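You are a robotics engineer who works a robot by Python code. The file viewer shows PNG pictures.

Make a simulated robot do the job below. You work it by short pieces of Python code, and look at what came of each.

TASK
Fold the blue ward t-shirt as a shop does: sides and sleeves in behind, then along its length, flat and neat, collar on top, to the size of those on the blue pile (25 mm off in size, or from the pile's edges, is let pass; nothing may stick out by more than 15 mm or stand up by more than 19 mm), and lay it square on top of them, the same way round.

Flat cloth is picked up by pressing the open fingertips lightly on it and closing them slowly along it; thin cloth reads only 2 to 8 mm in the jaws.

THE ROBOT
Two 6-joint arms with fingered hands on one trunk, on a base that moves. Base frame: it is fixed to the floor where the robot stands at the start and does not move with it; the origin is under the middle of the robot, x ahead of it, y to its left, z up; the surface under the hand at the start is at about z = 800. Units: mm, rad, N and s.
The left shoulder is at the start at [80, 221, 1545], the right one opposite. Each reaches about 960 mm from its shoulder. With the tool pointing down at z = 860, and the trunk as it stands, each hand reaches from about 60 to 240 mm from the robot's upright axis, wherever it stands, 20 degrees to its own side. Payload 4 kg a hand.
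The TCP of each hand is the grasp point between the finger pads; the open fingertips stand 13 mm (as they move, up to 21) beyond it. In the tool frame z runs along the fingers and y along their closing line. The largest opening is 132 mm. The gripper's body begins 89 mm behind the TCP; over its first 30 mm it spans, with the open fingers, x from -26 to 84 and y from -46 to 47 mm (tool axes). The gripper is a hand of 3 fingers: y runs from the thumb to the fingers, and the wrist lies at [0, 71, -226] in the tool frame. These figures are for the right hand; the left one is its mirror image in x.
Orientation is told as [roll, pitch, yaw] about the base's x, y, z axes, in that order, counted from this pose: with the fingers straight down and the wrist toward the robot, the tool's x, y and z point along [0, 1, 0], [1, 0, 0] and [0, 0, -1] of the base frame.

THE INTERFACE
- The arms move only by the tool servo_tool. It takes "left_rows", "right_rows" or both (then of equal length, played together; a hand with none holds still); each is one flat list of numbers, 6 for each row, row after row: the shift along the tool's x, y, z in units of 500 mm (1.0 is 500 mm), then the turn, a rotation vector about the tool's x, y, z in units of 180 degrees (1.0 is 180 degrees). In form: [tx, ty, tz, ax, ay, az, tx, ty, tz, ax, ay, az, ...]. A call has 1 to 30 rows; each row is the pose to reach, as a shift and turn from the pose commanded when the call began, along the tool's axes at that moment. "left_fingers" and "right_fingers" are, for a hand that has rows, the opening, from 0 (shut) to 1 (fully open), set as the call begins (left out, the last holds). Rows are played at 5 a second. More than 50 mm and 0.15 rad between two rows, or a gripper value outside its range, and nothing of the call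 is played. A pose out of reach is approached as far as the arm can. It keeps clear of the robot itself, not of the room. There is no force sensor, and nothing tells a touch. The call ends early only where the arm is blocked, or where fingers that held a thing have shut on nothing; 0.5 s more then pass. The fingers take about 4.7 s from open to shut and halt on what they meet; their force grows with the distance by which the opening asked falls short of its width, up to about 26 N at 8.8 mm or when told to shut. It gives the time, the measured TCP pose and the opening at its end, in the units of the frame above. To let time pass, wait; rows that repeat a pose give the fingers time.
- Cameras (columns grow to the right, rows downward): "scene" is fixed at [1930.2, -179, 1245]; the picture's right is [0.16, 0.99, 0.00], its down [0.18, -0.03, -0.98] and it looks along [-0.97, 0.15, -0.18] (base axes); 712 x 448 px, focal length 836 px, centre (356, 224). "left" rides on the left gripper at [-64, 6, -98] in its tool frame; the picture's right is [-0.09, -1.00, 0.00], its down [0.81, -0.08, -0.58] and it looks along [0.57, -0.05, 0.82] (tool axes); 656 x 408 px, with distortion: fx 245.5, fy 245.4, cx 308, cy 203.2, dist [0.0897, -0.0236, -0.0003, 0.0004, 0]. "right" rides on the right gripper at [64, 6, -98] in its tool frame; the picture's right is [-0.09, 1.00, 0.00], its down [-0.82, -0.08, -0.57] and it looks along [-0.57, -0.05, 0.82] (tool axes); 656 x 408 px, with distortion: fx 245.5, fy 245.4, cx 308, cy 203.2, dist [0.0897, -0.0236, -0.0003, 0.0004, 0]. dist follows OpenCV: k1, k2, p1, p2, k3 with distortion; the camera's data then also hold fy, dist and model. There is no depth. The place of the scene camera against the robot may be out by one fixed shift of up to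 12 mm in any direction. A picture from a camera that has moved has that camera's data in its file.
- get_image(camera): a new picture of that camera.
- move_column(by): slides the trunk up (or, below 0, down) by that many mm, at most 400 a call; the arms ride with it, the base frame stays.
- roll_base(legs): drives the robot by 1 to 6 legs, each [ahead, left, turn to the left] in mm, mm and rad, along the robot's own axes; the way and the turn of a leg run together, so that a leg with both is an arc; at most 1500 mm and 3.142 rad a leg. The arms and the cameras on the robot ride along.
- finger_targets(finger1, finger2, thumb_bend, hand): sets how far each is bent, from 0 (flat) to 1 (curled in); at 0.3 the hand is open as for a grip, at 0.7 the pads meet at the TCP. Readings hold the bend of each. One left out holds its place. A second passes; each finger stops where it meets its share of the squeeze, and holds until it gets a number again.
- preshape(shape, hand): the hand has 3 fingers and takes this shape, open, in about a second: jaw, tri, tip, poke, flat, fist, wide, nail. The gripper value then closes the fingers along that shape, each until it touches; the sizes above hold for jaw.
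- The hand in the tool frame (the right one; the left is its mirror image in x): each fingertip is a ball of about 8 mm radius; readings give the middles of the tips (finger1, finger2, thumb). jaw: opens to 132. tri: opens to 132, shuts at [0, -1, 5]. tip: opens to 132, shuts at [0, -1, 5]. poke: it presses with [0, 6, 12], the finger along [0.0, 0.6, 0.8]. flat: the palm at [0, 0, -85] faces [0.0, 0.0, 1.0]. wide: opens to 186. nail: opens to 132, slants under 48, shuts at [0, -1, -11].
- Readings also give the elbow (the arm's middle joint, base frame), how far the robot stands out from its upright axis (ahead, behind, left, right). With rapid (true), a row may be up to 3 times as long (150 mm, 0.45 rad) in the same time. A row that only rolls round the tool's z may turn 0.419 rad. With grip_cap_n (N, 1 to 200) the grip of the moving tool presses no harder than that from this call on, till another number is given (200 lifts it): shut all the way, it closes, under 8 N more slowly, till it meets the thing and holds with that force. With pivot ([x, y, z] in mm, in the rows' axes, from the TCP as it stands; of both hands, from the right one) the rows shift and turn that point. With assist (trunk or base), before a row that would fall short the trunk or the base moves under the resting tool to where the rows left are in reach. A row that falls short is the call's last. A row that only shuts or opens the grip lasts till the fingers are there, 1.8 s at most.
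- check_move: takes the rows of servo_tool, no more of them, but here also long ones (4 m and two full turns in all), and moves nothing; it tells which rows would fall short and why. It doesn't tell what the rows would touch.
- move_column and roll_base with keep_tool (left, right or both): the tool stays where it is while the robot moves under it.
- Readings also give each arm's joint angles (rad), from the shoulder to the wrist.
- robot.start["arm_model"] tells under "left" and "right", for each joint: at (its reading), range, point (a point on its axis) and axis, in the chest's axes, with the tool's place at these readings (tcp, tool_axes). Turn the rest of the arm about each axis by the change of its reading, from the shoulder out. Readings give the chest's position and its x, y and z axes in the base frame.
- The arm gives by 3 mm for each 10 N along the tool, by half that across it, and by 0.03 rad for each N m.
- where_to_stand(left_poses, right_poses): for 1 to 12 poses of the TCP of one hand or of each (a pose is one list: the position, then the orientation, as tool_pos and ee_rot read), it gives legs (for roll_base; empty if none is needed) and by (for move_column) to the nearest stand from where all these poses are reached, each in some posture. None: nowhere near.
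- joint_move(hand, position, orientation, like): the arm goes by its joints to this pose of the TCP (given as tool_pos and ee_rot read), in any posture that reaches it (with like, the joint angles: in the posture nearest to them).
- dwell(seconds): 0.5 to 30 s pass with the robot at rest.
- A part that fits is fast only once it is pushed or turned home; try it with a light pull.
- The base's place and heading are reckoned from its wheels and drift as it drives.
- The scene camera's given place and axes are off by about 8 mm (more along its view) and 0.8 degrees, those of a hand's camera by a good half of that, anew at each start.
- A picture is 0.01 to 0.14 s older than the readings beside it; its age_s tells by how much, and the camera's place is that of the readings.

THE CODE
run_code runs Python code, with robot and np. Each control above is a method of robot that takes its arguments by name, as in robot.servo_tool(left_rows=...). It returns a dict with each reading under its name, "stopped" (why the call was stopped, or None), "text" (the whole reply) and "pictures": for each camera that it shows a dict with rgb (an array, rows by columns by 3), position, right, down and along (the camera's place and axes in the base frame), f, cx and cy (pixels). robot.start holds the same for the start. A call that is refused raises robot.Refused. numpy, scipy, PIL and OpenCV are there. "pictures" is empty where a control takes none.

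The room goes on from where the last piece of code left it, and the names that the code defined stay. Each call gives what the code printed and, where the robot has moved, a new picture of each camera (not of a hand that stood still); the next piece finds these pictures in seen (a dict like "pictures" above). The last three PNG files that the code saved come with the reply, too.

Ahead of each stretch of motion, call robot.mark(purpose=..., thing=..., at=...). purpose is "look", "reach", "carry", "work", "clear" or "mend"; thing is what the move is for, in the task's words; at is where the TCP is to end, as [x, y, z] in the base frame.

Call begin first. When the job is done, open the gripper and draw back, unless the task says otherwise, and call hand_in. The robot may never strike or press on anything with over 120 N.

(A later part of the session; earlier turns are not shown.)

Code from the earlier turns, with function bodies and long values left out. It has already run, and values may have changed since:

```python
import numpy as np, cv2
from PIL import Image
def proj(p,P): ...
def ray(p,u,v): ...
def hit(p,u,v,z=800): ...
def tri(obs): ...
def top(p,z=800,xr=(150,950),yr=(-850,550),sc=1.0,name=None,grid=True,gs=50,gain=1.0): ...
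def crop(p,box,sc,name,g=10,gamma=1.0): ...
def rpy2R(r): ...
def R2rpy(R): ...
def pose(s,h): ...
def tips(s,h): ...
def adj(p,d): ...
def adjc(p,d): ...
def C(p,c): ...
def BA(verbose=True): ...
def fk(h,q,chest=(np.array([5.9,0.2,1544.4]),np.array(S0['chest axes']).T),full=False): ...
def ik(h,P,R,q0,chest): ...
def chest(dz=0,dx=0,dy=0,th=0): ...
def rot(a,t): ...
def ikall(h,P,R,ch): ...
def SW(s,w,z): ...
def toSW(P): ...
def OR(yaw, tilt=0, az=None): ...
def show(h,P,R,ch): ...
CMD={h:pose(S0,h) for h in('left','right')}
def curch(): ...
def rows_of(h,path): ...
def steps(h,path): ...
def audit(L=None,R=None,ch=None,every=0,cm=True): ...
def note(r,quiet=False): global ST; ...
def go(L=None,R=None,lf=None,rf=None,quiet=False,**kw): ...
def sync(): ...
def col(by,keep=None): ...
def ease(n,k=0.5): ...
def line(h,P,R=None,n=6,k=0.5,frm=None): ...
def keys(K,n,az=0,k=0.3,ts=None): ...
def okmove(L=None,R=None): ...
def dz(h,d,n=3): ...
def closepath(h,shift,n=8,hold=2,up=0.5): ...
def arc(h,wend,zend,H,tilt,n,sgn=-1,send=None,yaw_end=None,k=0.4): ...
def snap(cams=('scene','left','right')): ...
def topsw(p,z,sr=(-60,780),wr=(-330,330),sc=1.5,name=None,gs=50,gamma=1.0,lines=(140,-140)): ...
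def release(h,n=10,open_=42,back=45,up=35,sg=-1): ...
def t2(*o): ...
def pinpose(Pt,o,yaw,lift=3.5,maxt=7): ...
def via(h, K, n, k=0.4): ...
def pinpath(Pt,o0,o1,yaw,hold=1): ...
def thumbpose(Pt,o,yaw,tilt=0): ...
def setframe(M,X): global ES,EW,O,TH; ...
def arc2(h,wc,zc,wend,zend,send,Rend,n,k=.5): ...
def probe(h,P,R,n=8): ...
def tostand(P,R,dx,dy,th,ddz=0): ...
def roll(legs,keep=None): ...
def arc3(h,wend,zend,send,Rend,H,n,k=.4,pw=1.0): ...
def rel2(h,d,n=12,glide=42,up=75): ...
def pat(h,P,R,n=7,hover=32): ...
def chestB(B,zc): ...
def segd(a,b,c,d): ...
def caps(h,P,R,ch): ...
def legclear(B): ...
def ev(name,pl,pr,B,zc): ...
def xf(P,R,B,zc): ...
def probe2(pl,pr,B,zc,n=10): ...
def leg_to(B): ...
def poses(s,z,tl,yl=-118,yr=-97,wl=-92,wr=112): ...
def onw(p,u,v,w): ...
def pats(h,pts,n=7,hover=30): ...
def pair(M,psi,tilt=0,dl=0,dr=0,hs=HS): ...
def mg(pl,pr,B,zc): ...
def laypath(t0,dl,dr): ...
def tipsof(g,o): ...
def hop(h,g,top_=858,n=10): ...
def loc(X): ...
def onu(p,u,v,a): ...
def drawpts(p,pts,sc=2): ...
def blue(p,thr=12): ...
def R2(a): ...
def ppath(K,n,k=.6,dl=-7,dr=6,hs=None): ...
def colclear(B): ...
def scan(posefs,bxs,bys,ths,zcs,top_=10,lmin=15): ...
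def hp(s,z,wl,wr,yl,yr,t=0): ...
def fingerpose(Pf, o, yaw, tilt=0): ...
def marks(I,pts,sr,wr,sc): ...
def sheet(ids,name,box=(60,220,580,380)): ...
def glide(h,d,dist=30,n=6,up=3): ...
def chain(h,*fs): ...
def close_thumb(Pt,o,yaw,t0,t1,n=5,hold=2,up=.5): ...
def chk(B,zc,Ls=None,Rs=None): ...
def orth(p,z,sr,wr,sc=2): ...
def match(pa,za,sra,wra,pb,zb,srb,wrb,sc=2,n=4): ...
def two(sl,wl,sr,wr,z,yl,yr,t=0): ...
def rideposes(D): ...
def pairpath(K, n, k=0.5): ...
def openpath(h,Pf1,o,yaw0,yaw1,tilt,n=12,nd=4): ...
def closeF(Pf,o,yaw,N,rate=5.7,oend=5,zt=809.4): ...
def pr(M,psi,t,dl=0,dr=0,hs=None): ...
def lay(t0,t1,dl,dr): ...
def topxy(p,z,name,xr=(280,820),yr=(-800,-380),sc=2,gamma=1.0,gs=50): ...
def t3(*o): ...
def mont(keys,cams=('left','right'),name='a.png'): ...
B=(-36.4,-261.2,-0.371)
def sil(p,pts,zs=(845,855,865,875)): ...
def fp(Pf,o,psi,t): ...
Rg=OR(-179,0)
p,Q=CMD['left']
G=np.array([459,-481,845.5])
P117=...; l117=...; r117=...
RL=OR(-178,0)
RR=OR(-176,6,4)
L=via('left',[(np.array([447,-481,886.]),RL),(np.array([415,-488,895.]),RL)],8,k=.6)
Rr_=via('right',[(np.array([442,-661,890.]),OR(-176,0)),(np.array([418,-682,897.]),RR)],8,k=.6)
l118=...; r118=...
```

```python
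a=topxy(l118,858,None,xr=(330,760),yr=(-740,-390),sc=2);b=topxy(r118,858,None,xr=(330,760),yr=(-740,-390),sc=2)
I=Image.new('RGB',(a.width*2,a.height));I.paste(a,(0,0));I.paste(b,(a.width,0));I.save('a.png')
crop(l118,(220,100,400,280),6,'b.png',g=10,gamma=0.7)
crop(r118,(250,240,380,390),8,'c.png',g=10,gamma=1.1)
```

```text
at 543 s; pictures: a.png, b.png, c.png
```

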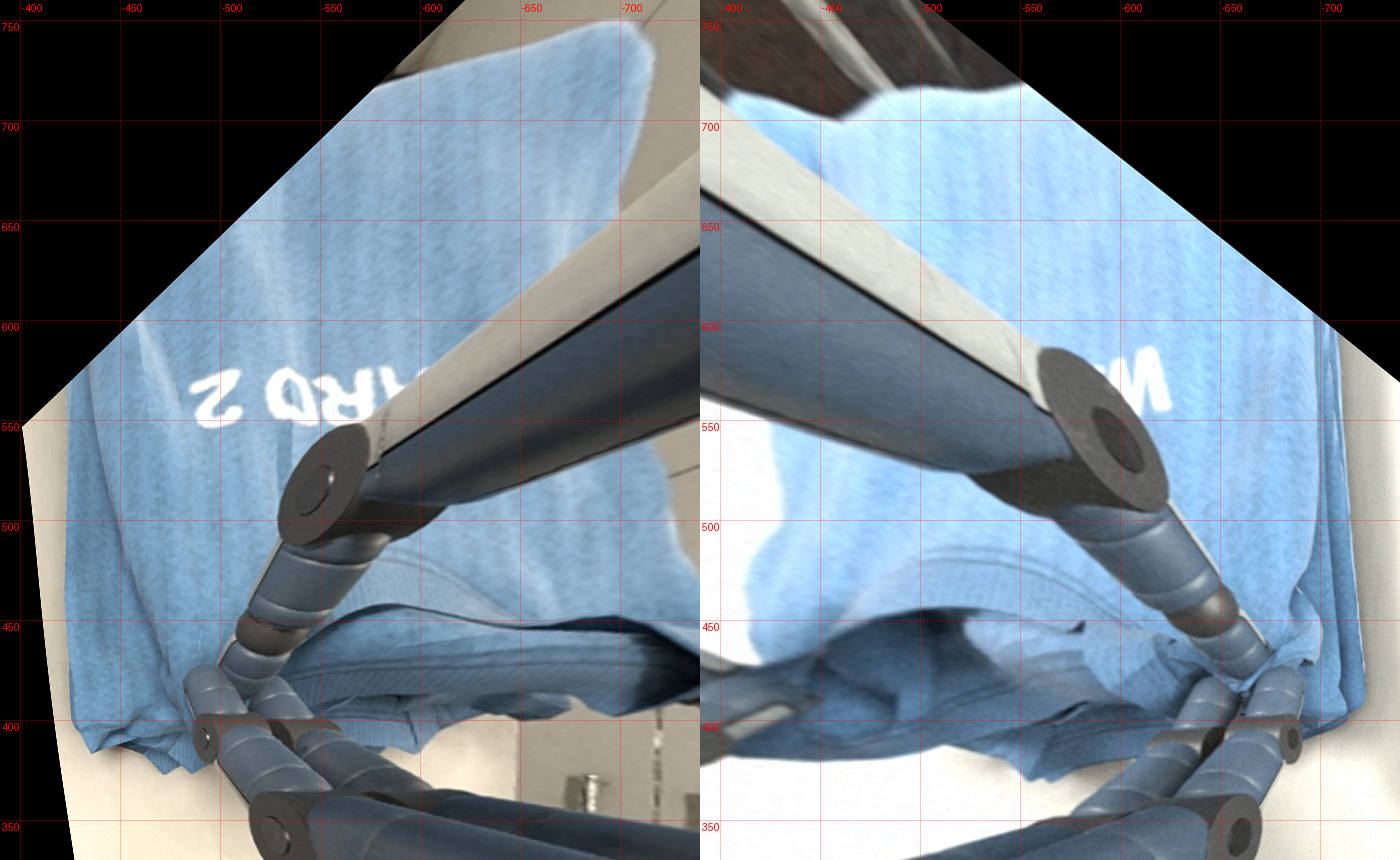

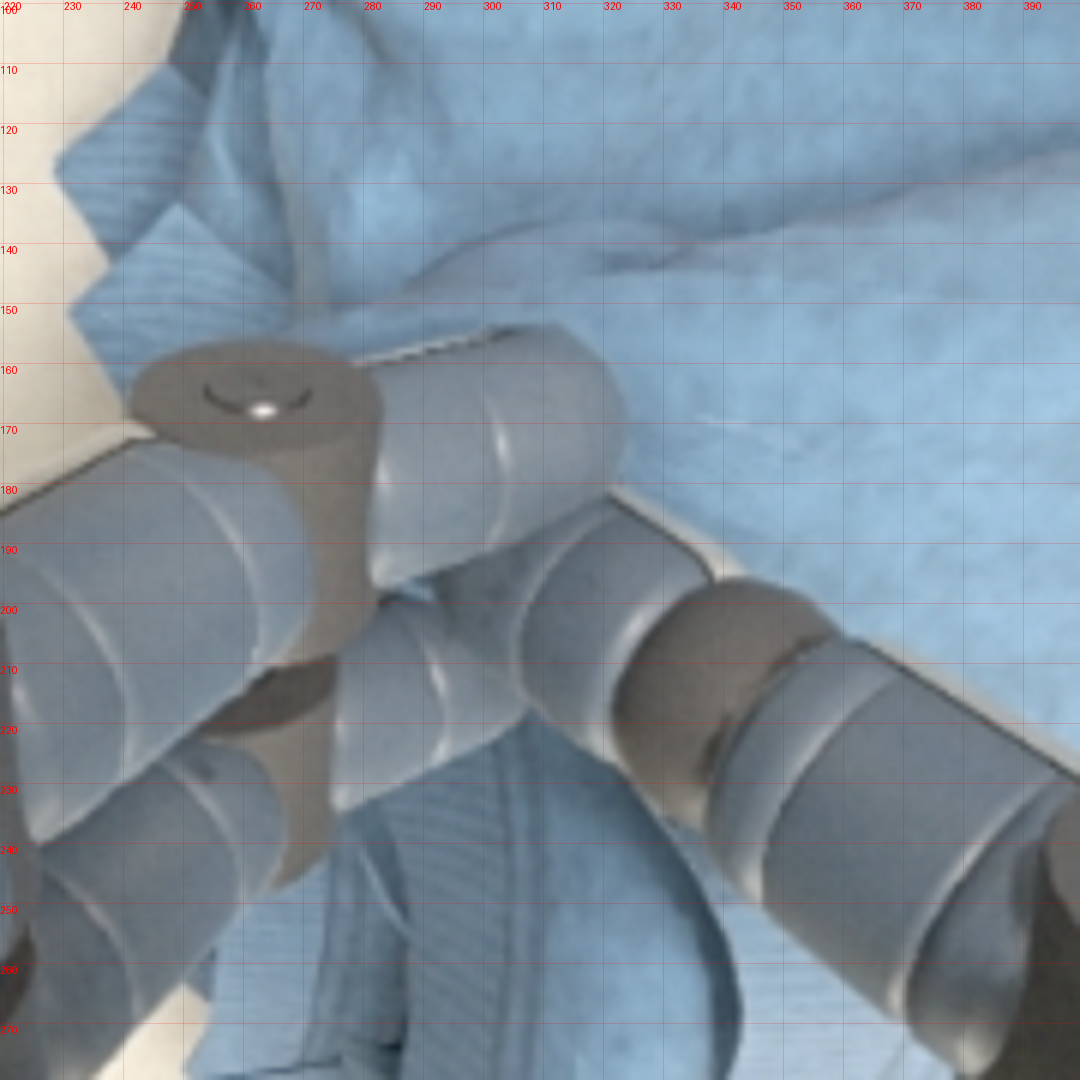

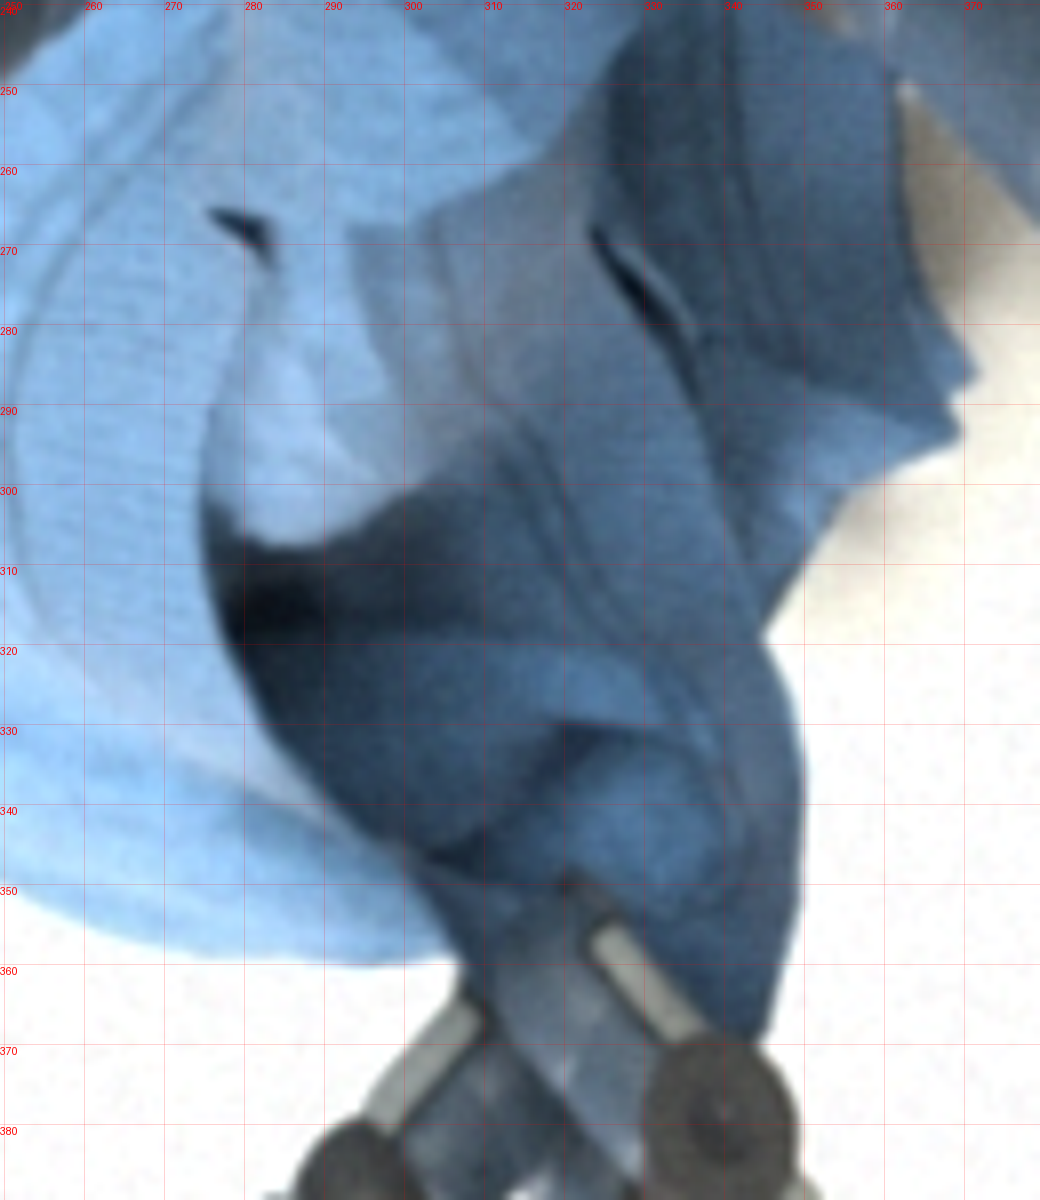

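```python
L=via('left',[(np.array([394,-470,888.]),RL),(np.array([393,-468,872.]),RL),(np.array([400,-482,854.]),RL)],10,k=.6)
Rr_=via('right',[(np.array([399,-692,890.]),OR(-176,0)),(np.array([398,-694,873.]),OR(-176,-5,4)),(np.array([405,-687,855.]),OR(-176,-10,4))],10,k=.6)
print(mg(L[-1],Rr_[-1],B,1373))
if okmove(L=L,R=Rr_):
    go(L=L,R=Rr_)
    P119=snap();l119=C(P119['left'],'left');r119=C(P119['right'],'right')
    Image.fromarray(np.vstack([P119['left']['rgb'],P119['right']['rgb']])).resize((1312,1632),Image.BICUBIC).save('a.png')
    crop(P119['scene'],(0,250,110,380),8,'c.png',g=10,gamma=0.8)
```

```text
(np.float64(0.4676047246378974), np.float64(0.338908351241864), np.float64(57.401747364367566))
t 546.6 stopped None chest [-34.9, -263.1, 1373.3] base [-36.4, -261.2, -0.371]
  left [ 399.9 -480.3  852.7] err [-0.1  1.7 -1.3] [ 0.002  0.    -0.003] w 0.0 tips [[-0.3, 2.9], [3.0, 6.8], [-3.0, 1.9]] low [841.8 837.9 842.8]
  right [ 404.6 -687.9  854.2] err [-0.4 -0.9 -0.8] [-0.002 -0.004  0.002] w 0.0 tips [[3.5, 6.1], [6.0, 5.0], [-8.1, 4.2]] low [840.8 842.3 840.7]
at 547 s; pictures: scene, right, left, a.png, c.png
```

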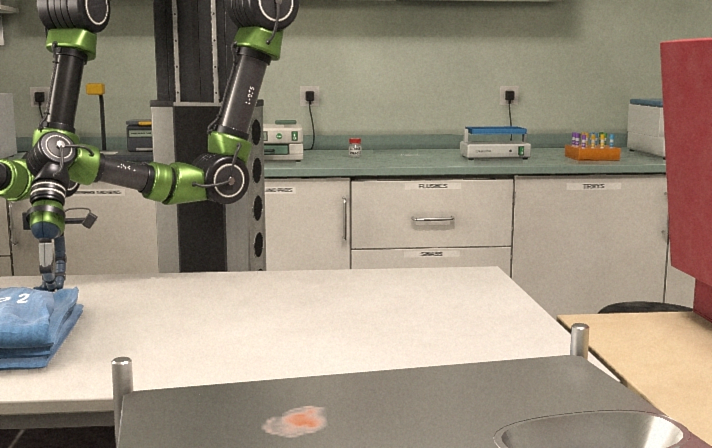

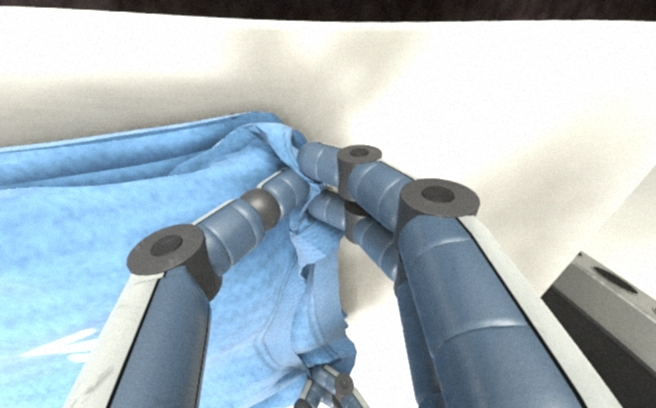

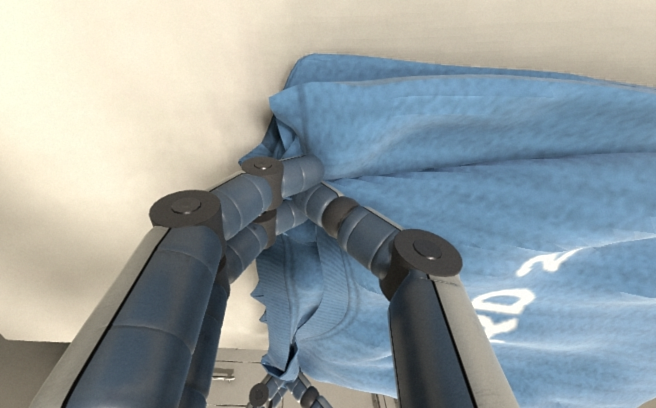

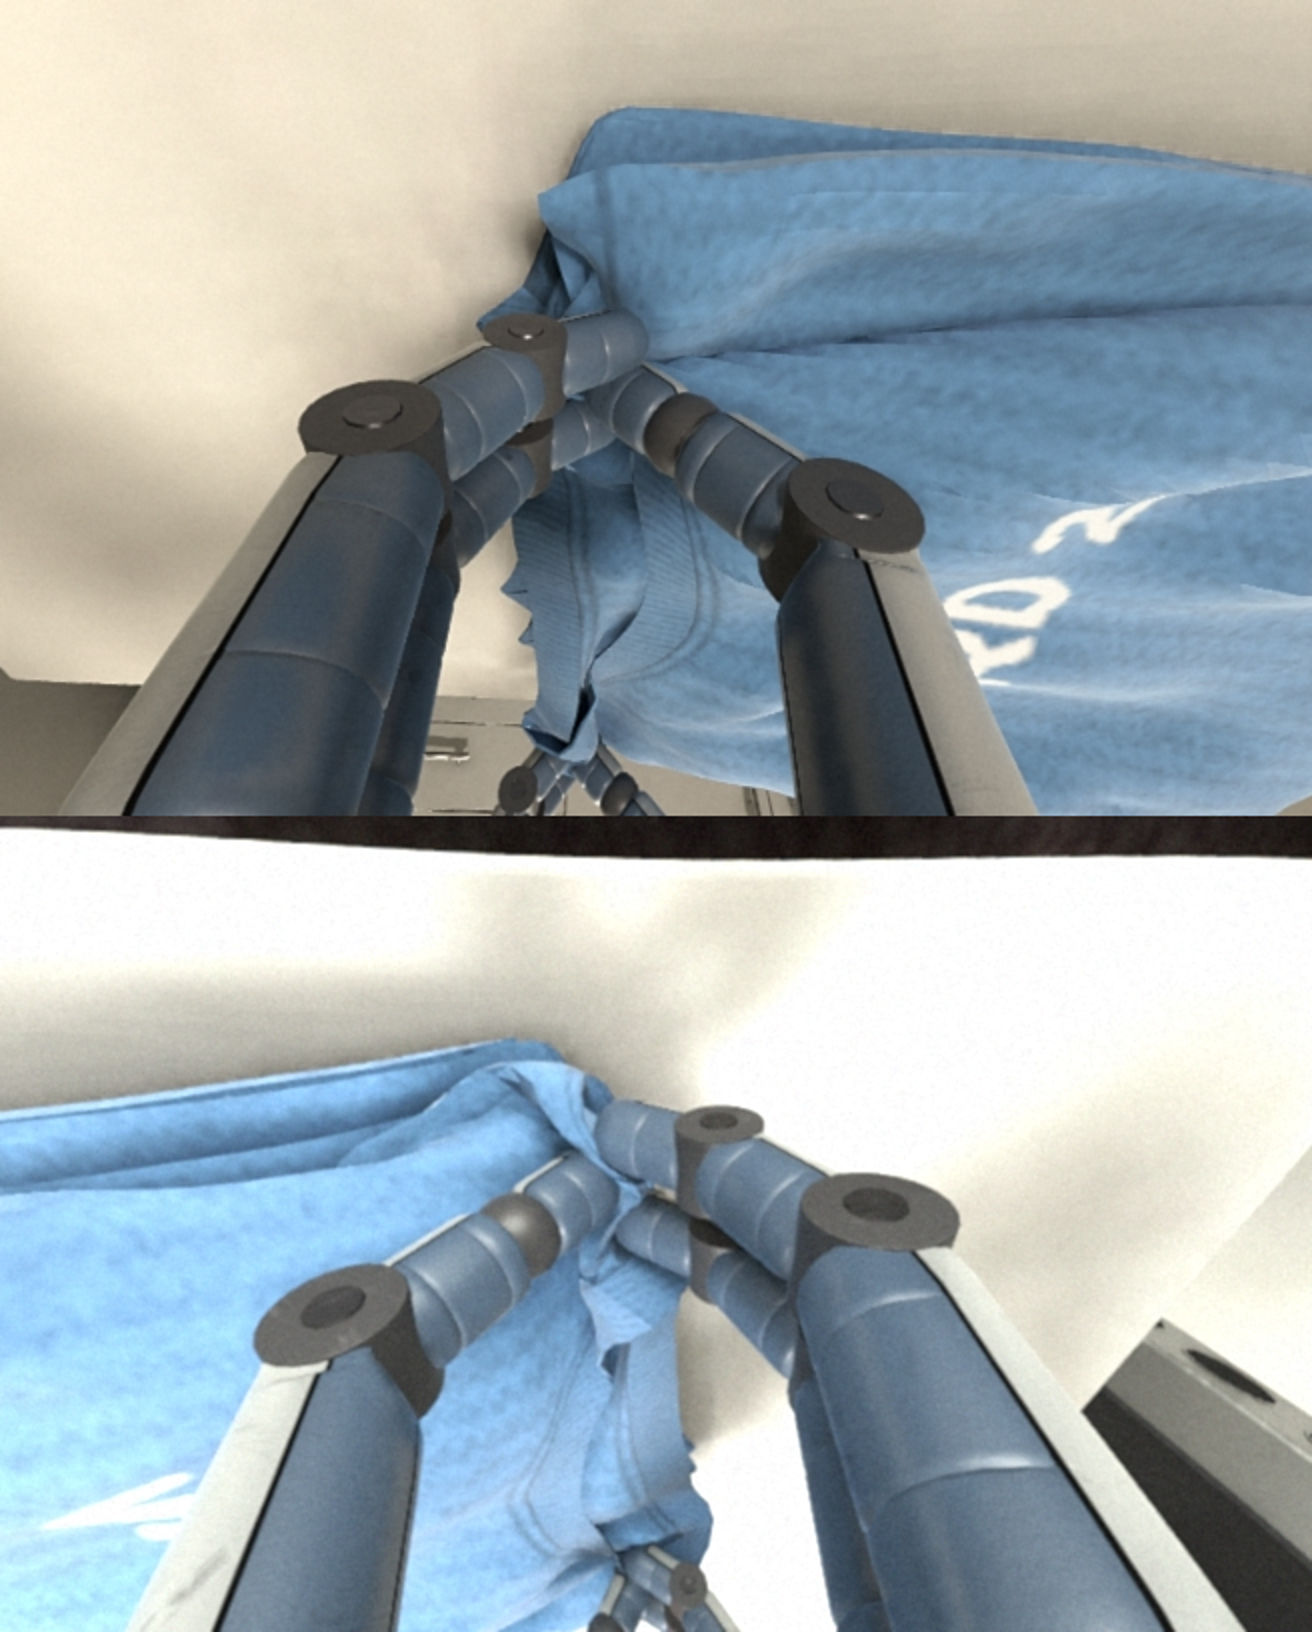

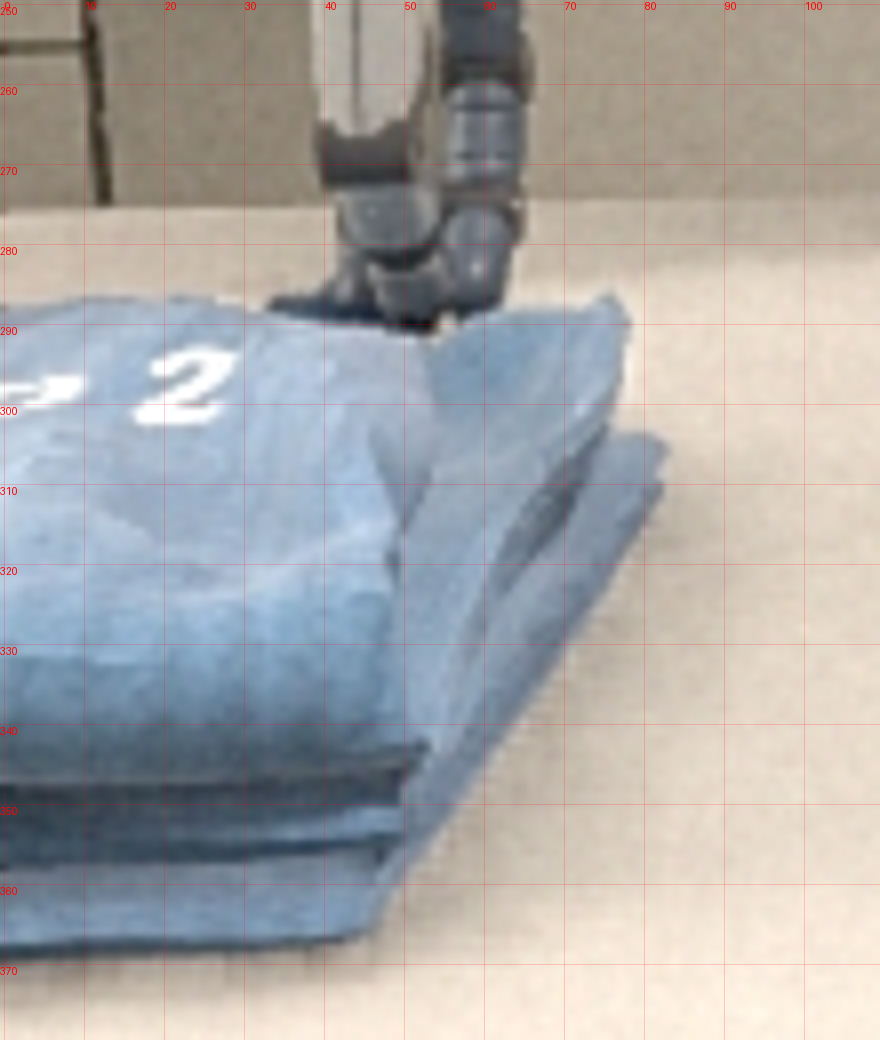

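```python
robot.mark(purpose='mend',thing='left shoulder of the folded t-shirt (rolled under)',at=[420,-412,868])
L=via('left',[(np.array([403,-468,878.]),RL),(np.array([414,-432,884.]),RL),(np.array([420,-410,872.]),RL)],10,k=.6)
Rr_=via('right',[(np.array([405,-680,872.]),OR(-176,-7,4)),(np.array([408,-650,878.]),OR(-176,-5,4)),(np.array([411,-630,874.]),OR(-176,-5,4))],10,k=.6)
if okmove(L=L,R=Rr_):
    go(L=L,R=Rr_)
    P120=snap();l120=C(P120['left'],'left');r120=C(P120['right'],'right')
    Image.fromarray(np.vstack([P120['left']['rgb'],P120['right']['rgb']])).resize((1312,1632),Image.BICUBIC).save('a.png')
    crop(P120['scene'],(0,250,120,380),8,'c.png',g=10,gamma=0.8)
```

```text
t 549.8 stopped None chest [-34.7, -262.7, 1373.3] base [-36.4, -261.2, -0.371]
  left [ 420.2 -408.9  870.7] err [ 0.2  1.1 -1.3] [ 0.     0.    -0.003] w 0.0 tips [[-0.3, 2.9], [3.0, 6.8], [-3.0, 1.9]] low [859.8 855.9 860.8]
  right [ 410.8 -630.7  873.2] err [-0.2 -0.7 -0.8] [ 0.002 -0.003  0.004] w 0.0 tips [[3.5, 6.1], [6.0, 5.0], [-8.1, 4.2]] low [859.4 860.7 860.3]
at 550 s; pictures: scene, right, left, a.png, c.png
```

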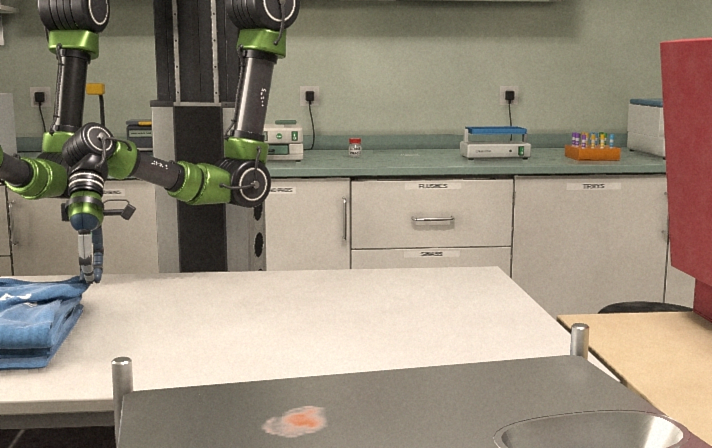

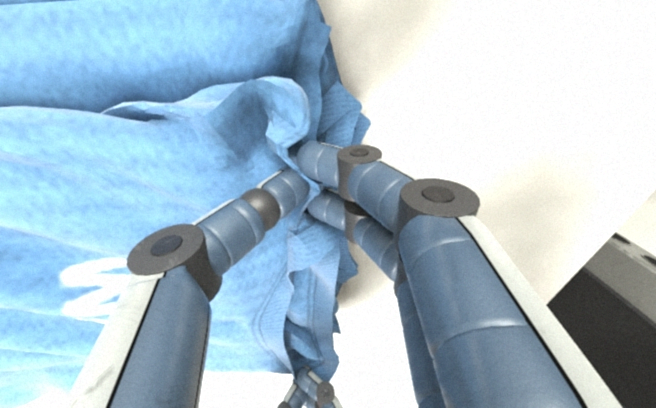

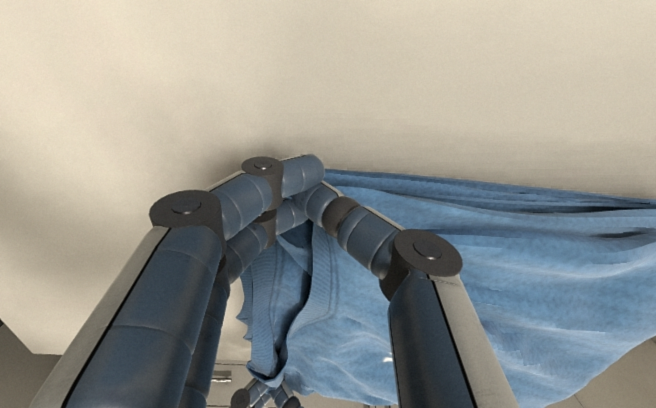

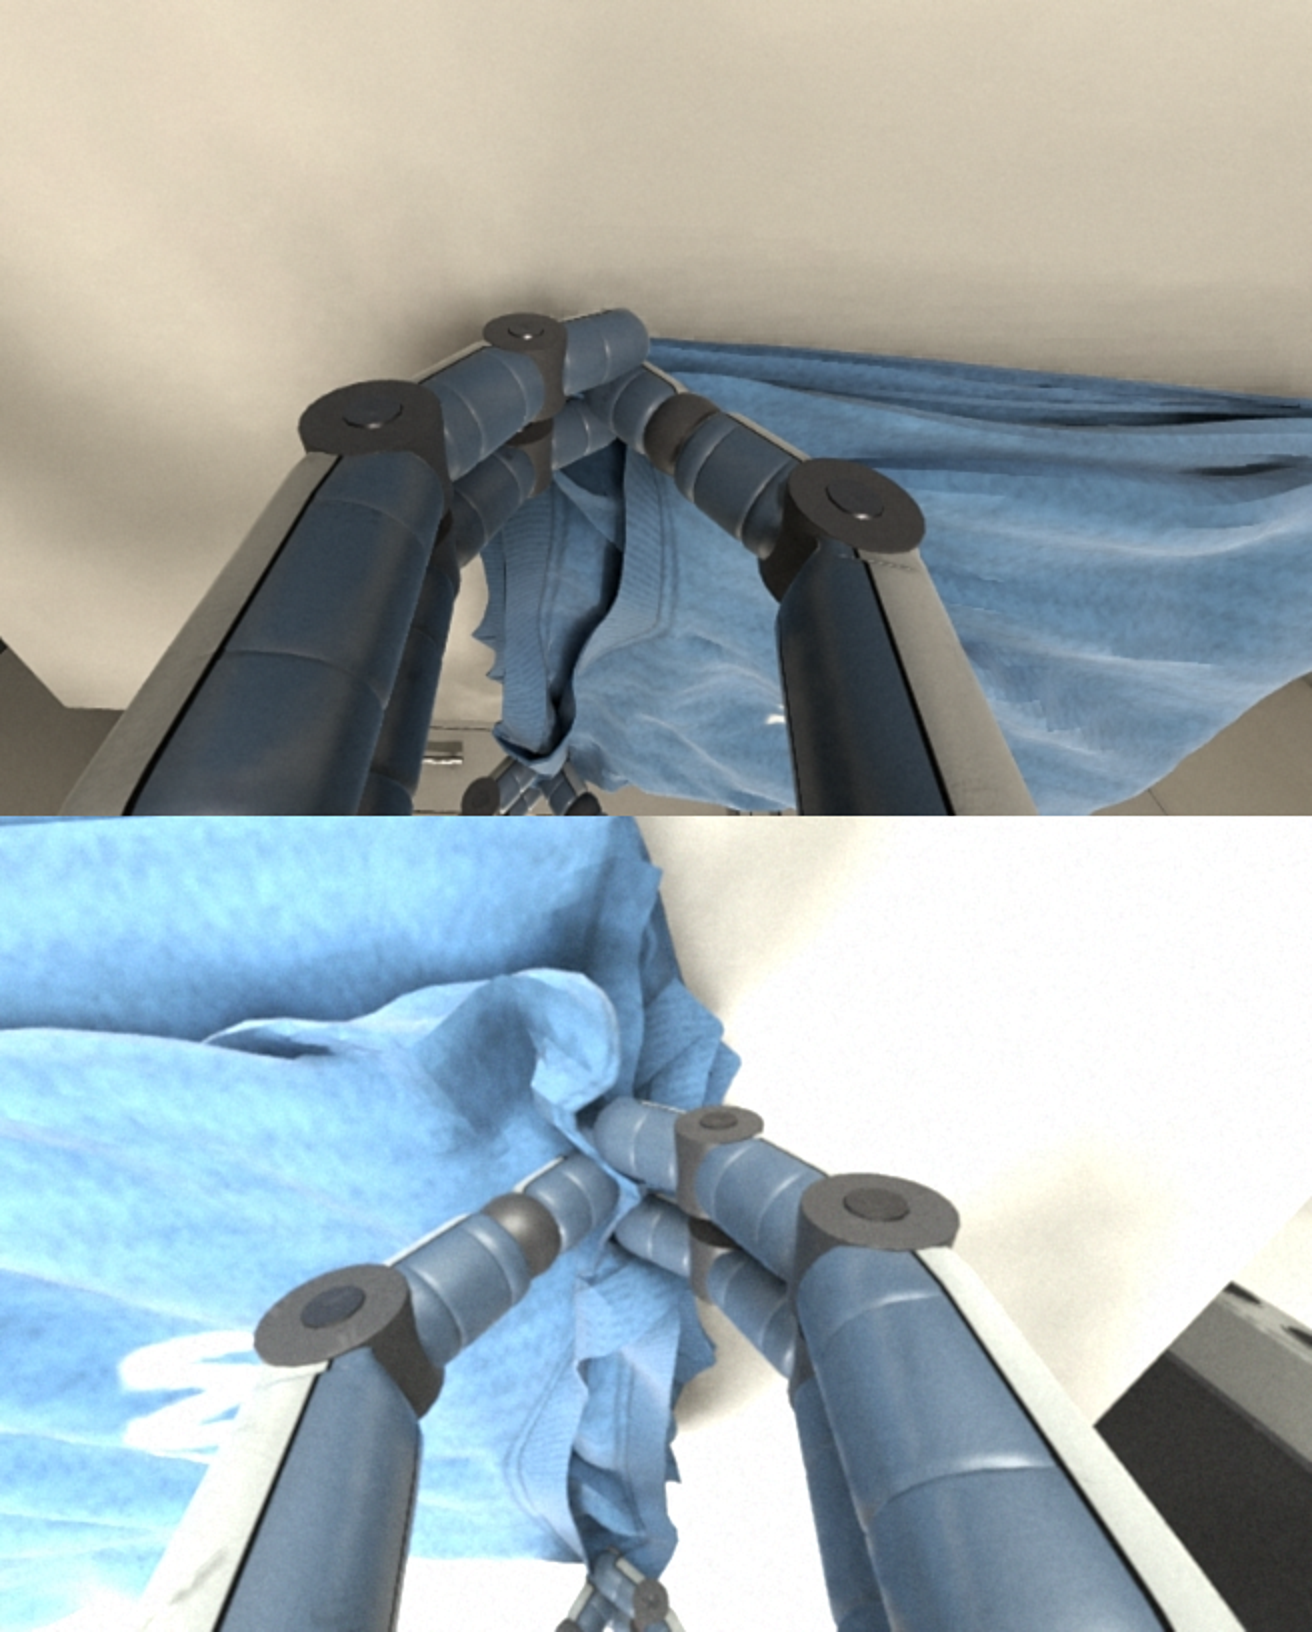

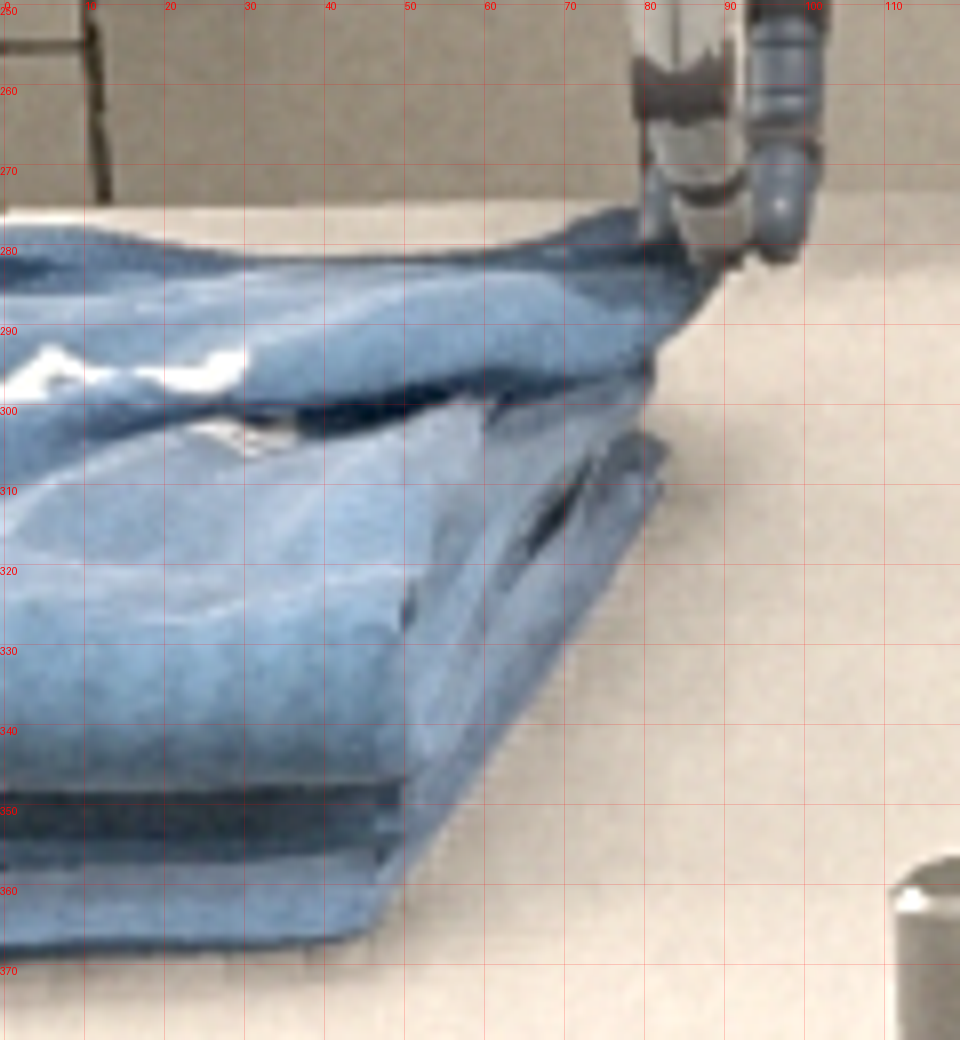

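```python
L=via('left',[(np.array([416,-425,865.]),RL),(np.array([404,-458,862.]),RL),(np.array([397,-478,858.]),RL)],10,k=.6)
Rr_=via('right',[(np.array([409,-642,872.]),OR(-176,-5,4)),(np.array([404,-672,868.]),OR(-176,-7,4)),(np.array([402,-687,860.]),OR(-176,-10,4))],10,k=.6)
if okmove(L=L,R=Rr_):
    go(L=L,R=Rr_)
    P121=snap();l121=C(P121['left'],'left');r121=C(P121['right'],'right')
    Image.fromarray(np.vstack([P121['left']['rgb'],P121['right']['rgb']])).resize((1312,1632),Image.BICUBIC).save('a.png')
    crop(P121['scene'],(0,250,120,380),8,'c.png',g=10,gamma=0.8)
```

```text
t 552.4 stopped None chest [-34.7, -263.2, 1373.3] base [-36.4, -261.2, -0.371]
  left [ 397.6 -476.9  856.5] err [ 0.6  1.1 -1.5] [ 0.002 -0.002 -0.003] w 0.0 tips [[-0.3, 2.9], [3.0, 6.8], [-3.0, 1.9]] low [845.6 841.7 846.6]
  right [ 402.1 -687.8  859.4] err [ 0.1 -0.8 -0.6] [ 0.003 -0.003  0.003] w 0.0 tips [[3.5, 6.1], [6.0, 5.0], [-8.1, 4.2]] low [845.9 847.5 845.9]
at 553 s; pictures: scene, right, left, a.png, c.png
```

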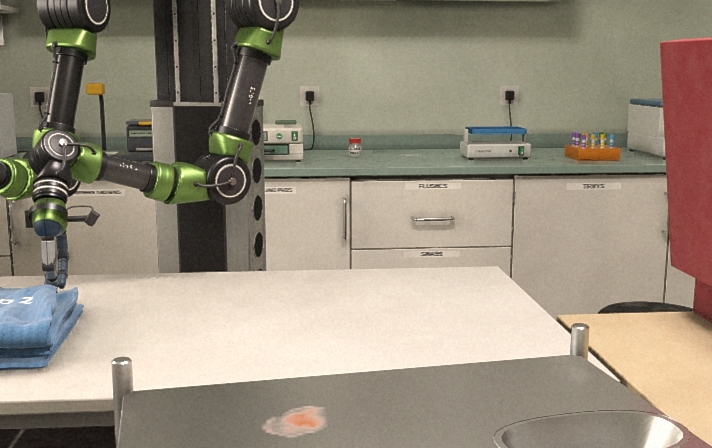

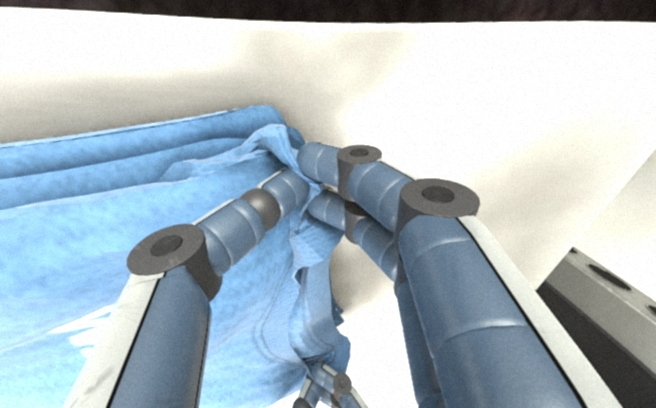

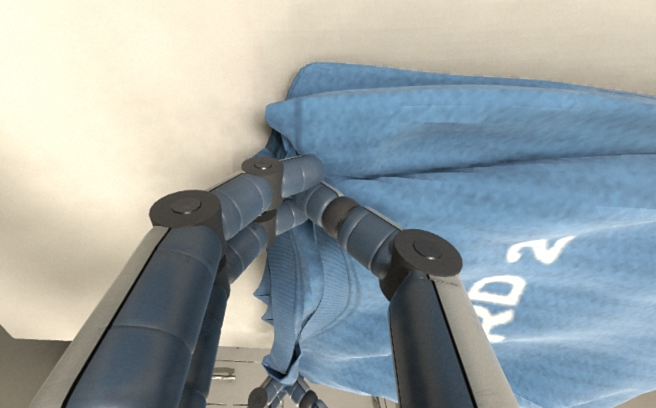

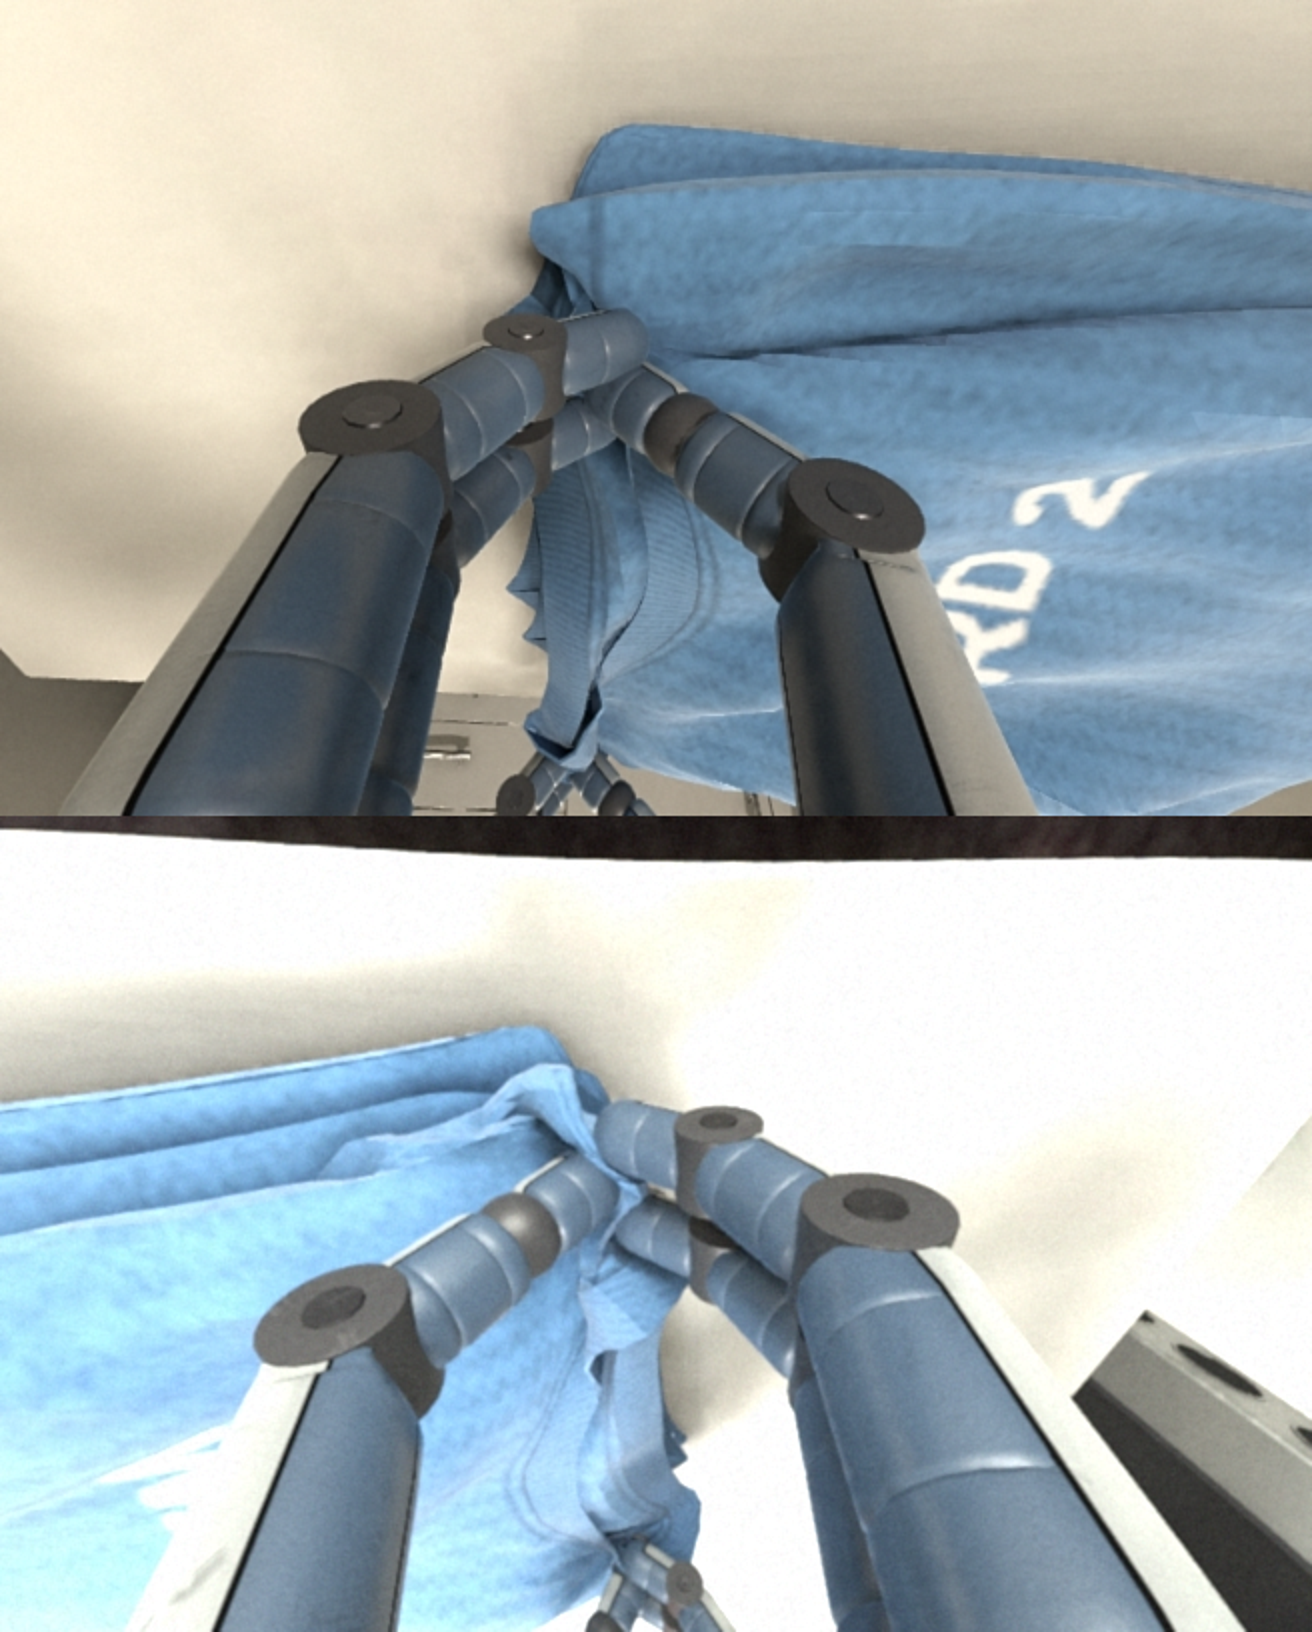

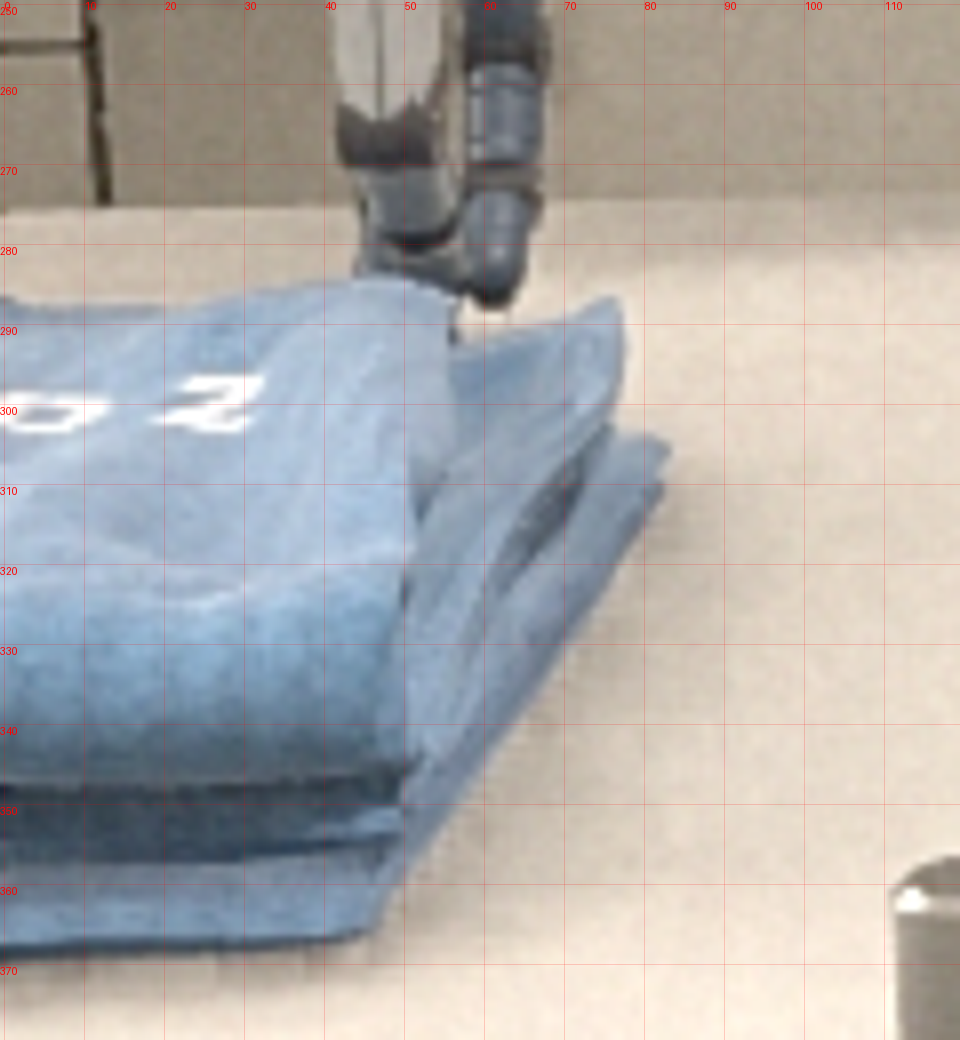

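```python
robot.mark(purpose='clear',thing='shoulders of the folded t-shirt',at=[410,-470,945])
def rel2(h,P,R,sh=8,n=7):
    p,Q=CMD[h];d=Q[:,1].copy();d[2]=0
    pre=[(p+d*sh*.35+[0,0,0],Q),(p+d*sh*.7+[0,0,0.5],Q),(p+d*sh+[0,0,3],Q)]
    sav=CMD[h];CMD[h]=pre[-1]
    seg=via(h,[(pre[-1][0]+[0,0,30],Q),(np.array(P,float),R)],n,k=.5);CMD[h]=sav
    return pre+seg
L=rel2('left',(385,-462,950),OR(-178,14,2));Rr_=rel2('right',(390,-685,952),OR(-173,14,7))
if okmove(L=L,R=Rr_):
    go(L=L,R=Rr_,lf=24,rf=24)
    P122=snap();l122=C(P122['left'],'left');r122=C(P122['right'],'right')
    Image.fromarray(np.vstack([P122['left']['rgb'],P122['right']['rgb']])).resize((1312,1632),Image.BICUBIC).save('a.png')
    a=topxy(l122,852,None,xr=(330,760),yr=(-740,-390),sc=2);b=topxy(r122,852,None,xr=(330,760),yr=(-740,-390),sc=2)
    I=Image.new('RGB',(a.width*2,a.height));I.paste(a,(0,0));I.paste(b,(a.width,0));I.save('b.png')
    crop(P122['scene'],(0,250,120,380),8,'c.png',g=10,gamma=0.8)
```

```text
t 555.2 stopped None chest [-35.1, -263.2, 1373.3] base [-36.4, -261.2, -0.371]
  left [ 385.7 -461.5  948.5] err [ 0.7  0.5 -1.5] [ 0.002  0.001 -0.005] w 24.3 tips [[19.7, 4.8], [20.2, 4.9], [-21.1, 4.2]] low [931.1 930.9 941.5]
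  right [ 389.4 -686.7  950.7] err [-0.6 -1.7 -1.3] [ 0.002 -0.001  0.001] w 24.1 tips [[19.8, 4.8], [20.1, 4.4], [-21.1, 3.8]] low [933.2 933.6 944.2]
at 555 s; pictures: scene, right, left, a.png, b.png, c.png
```

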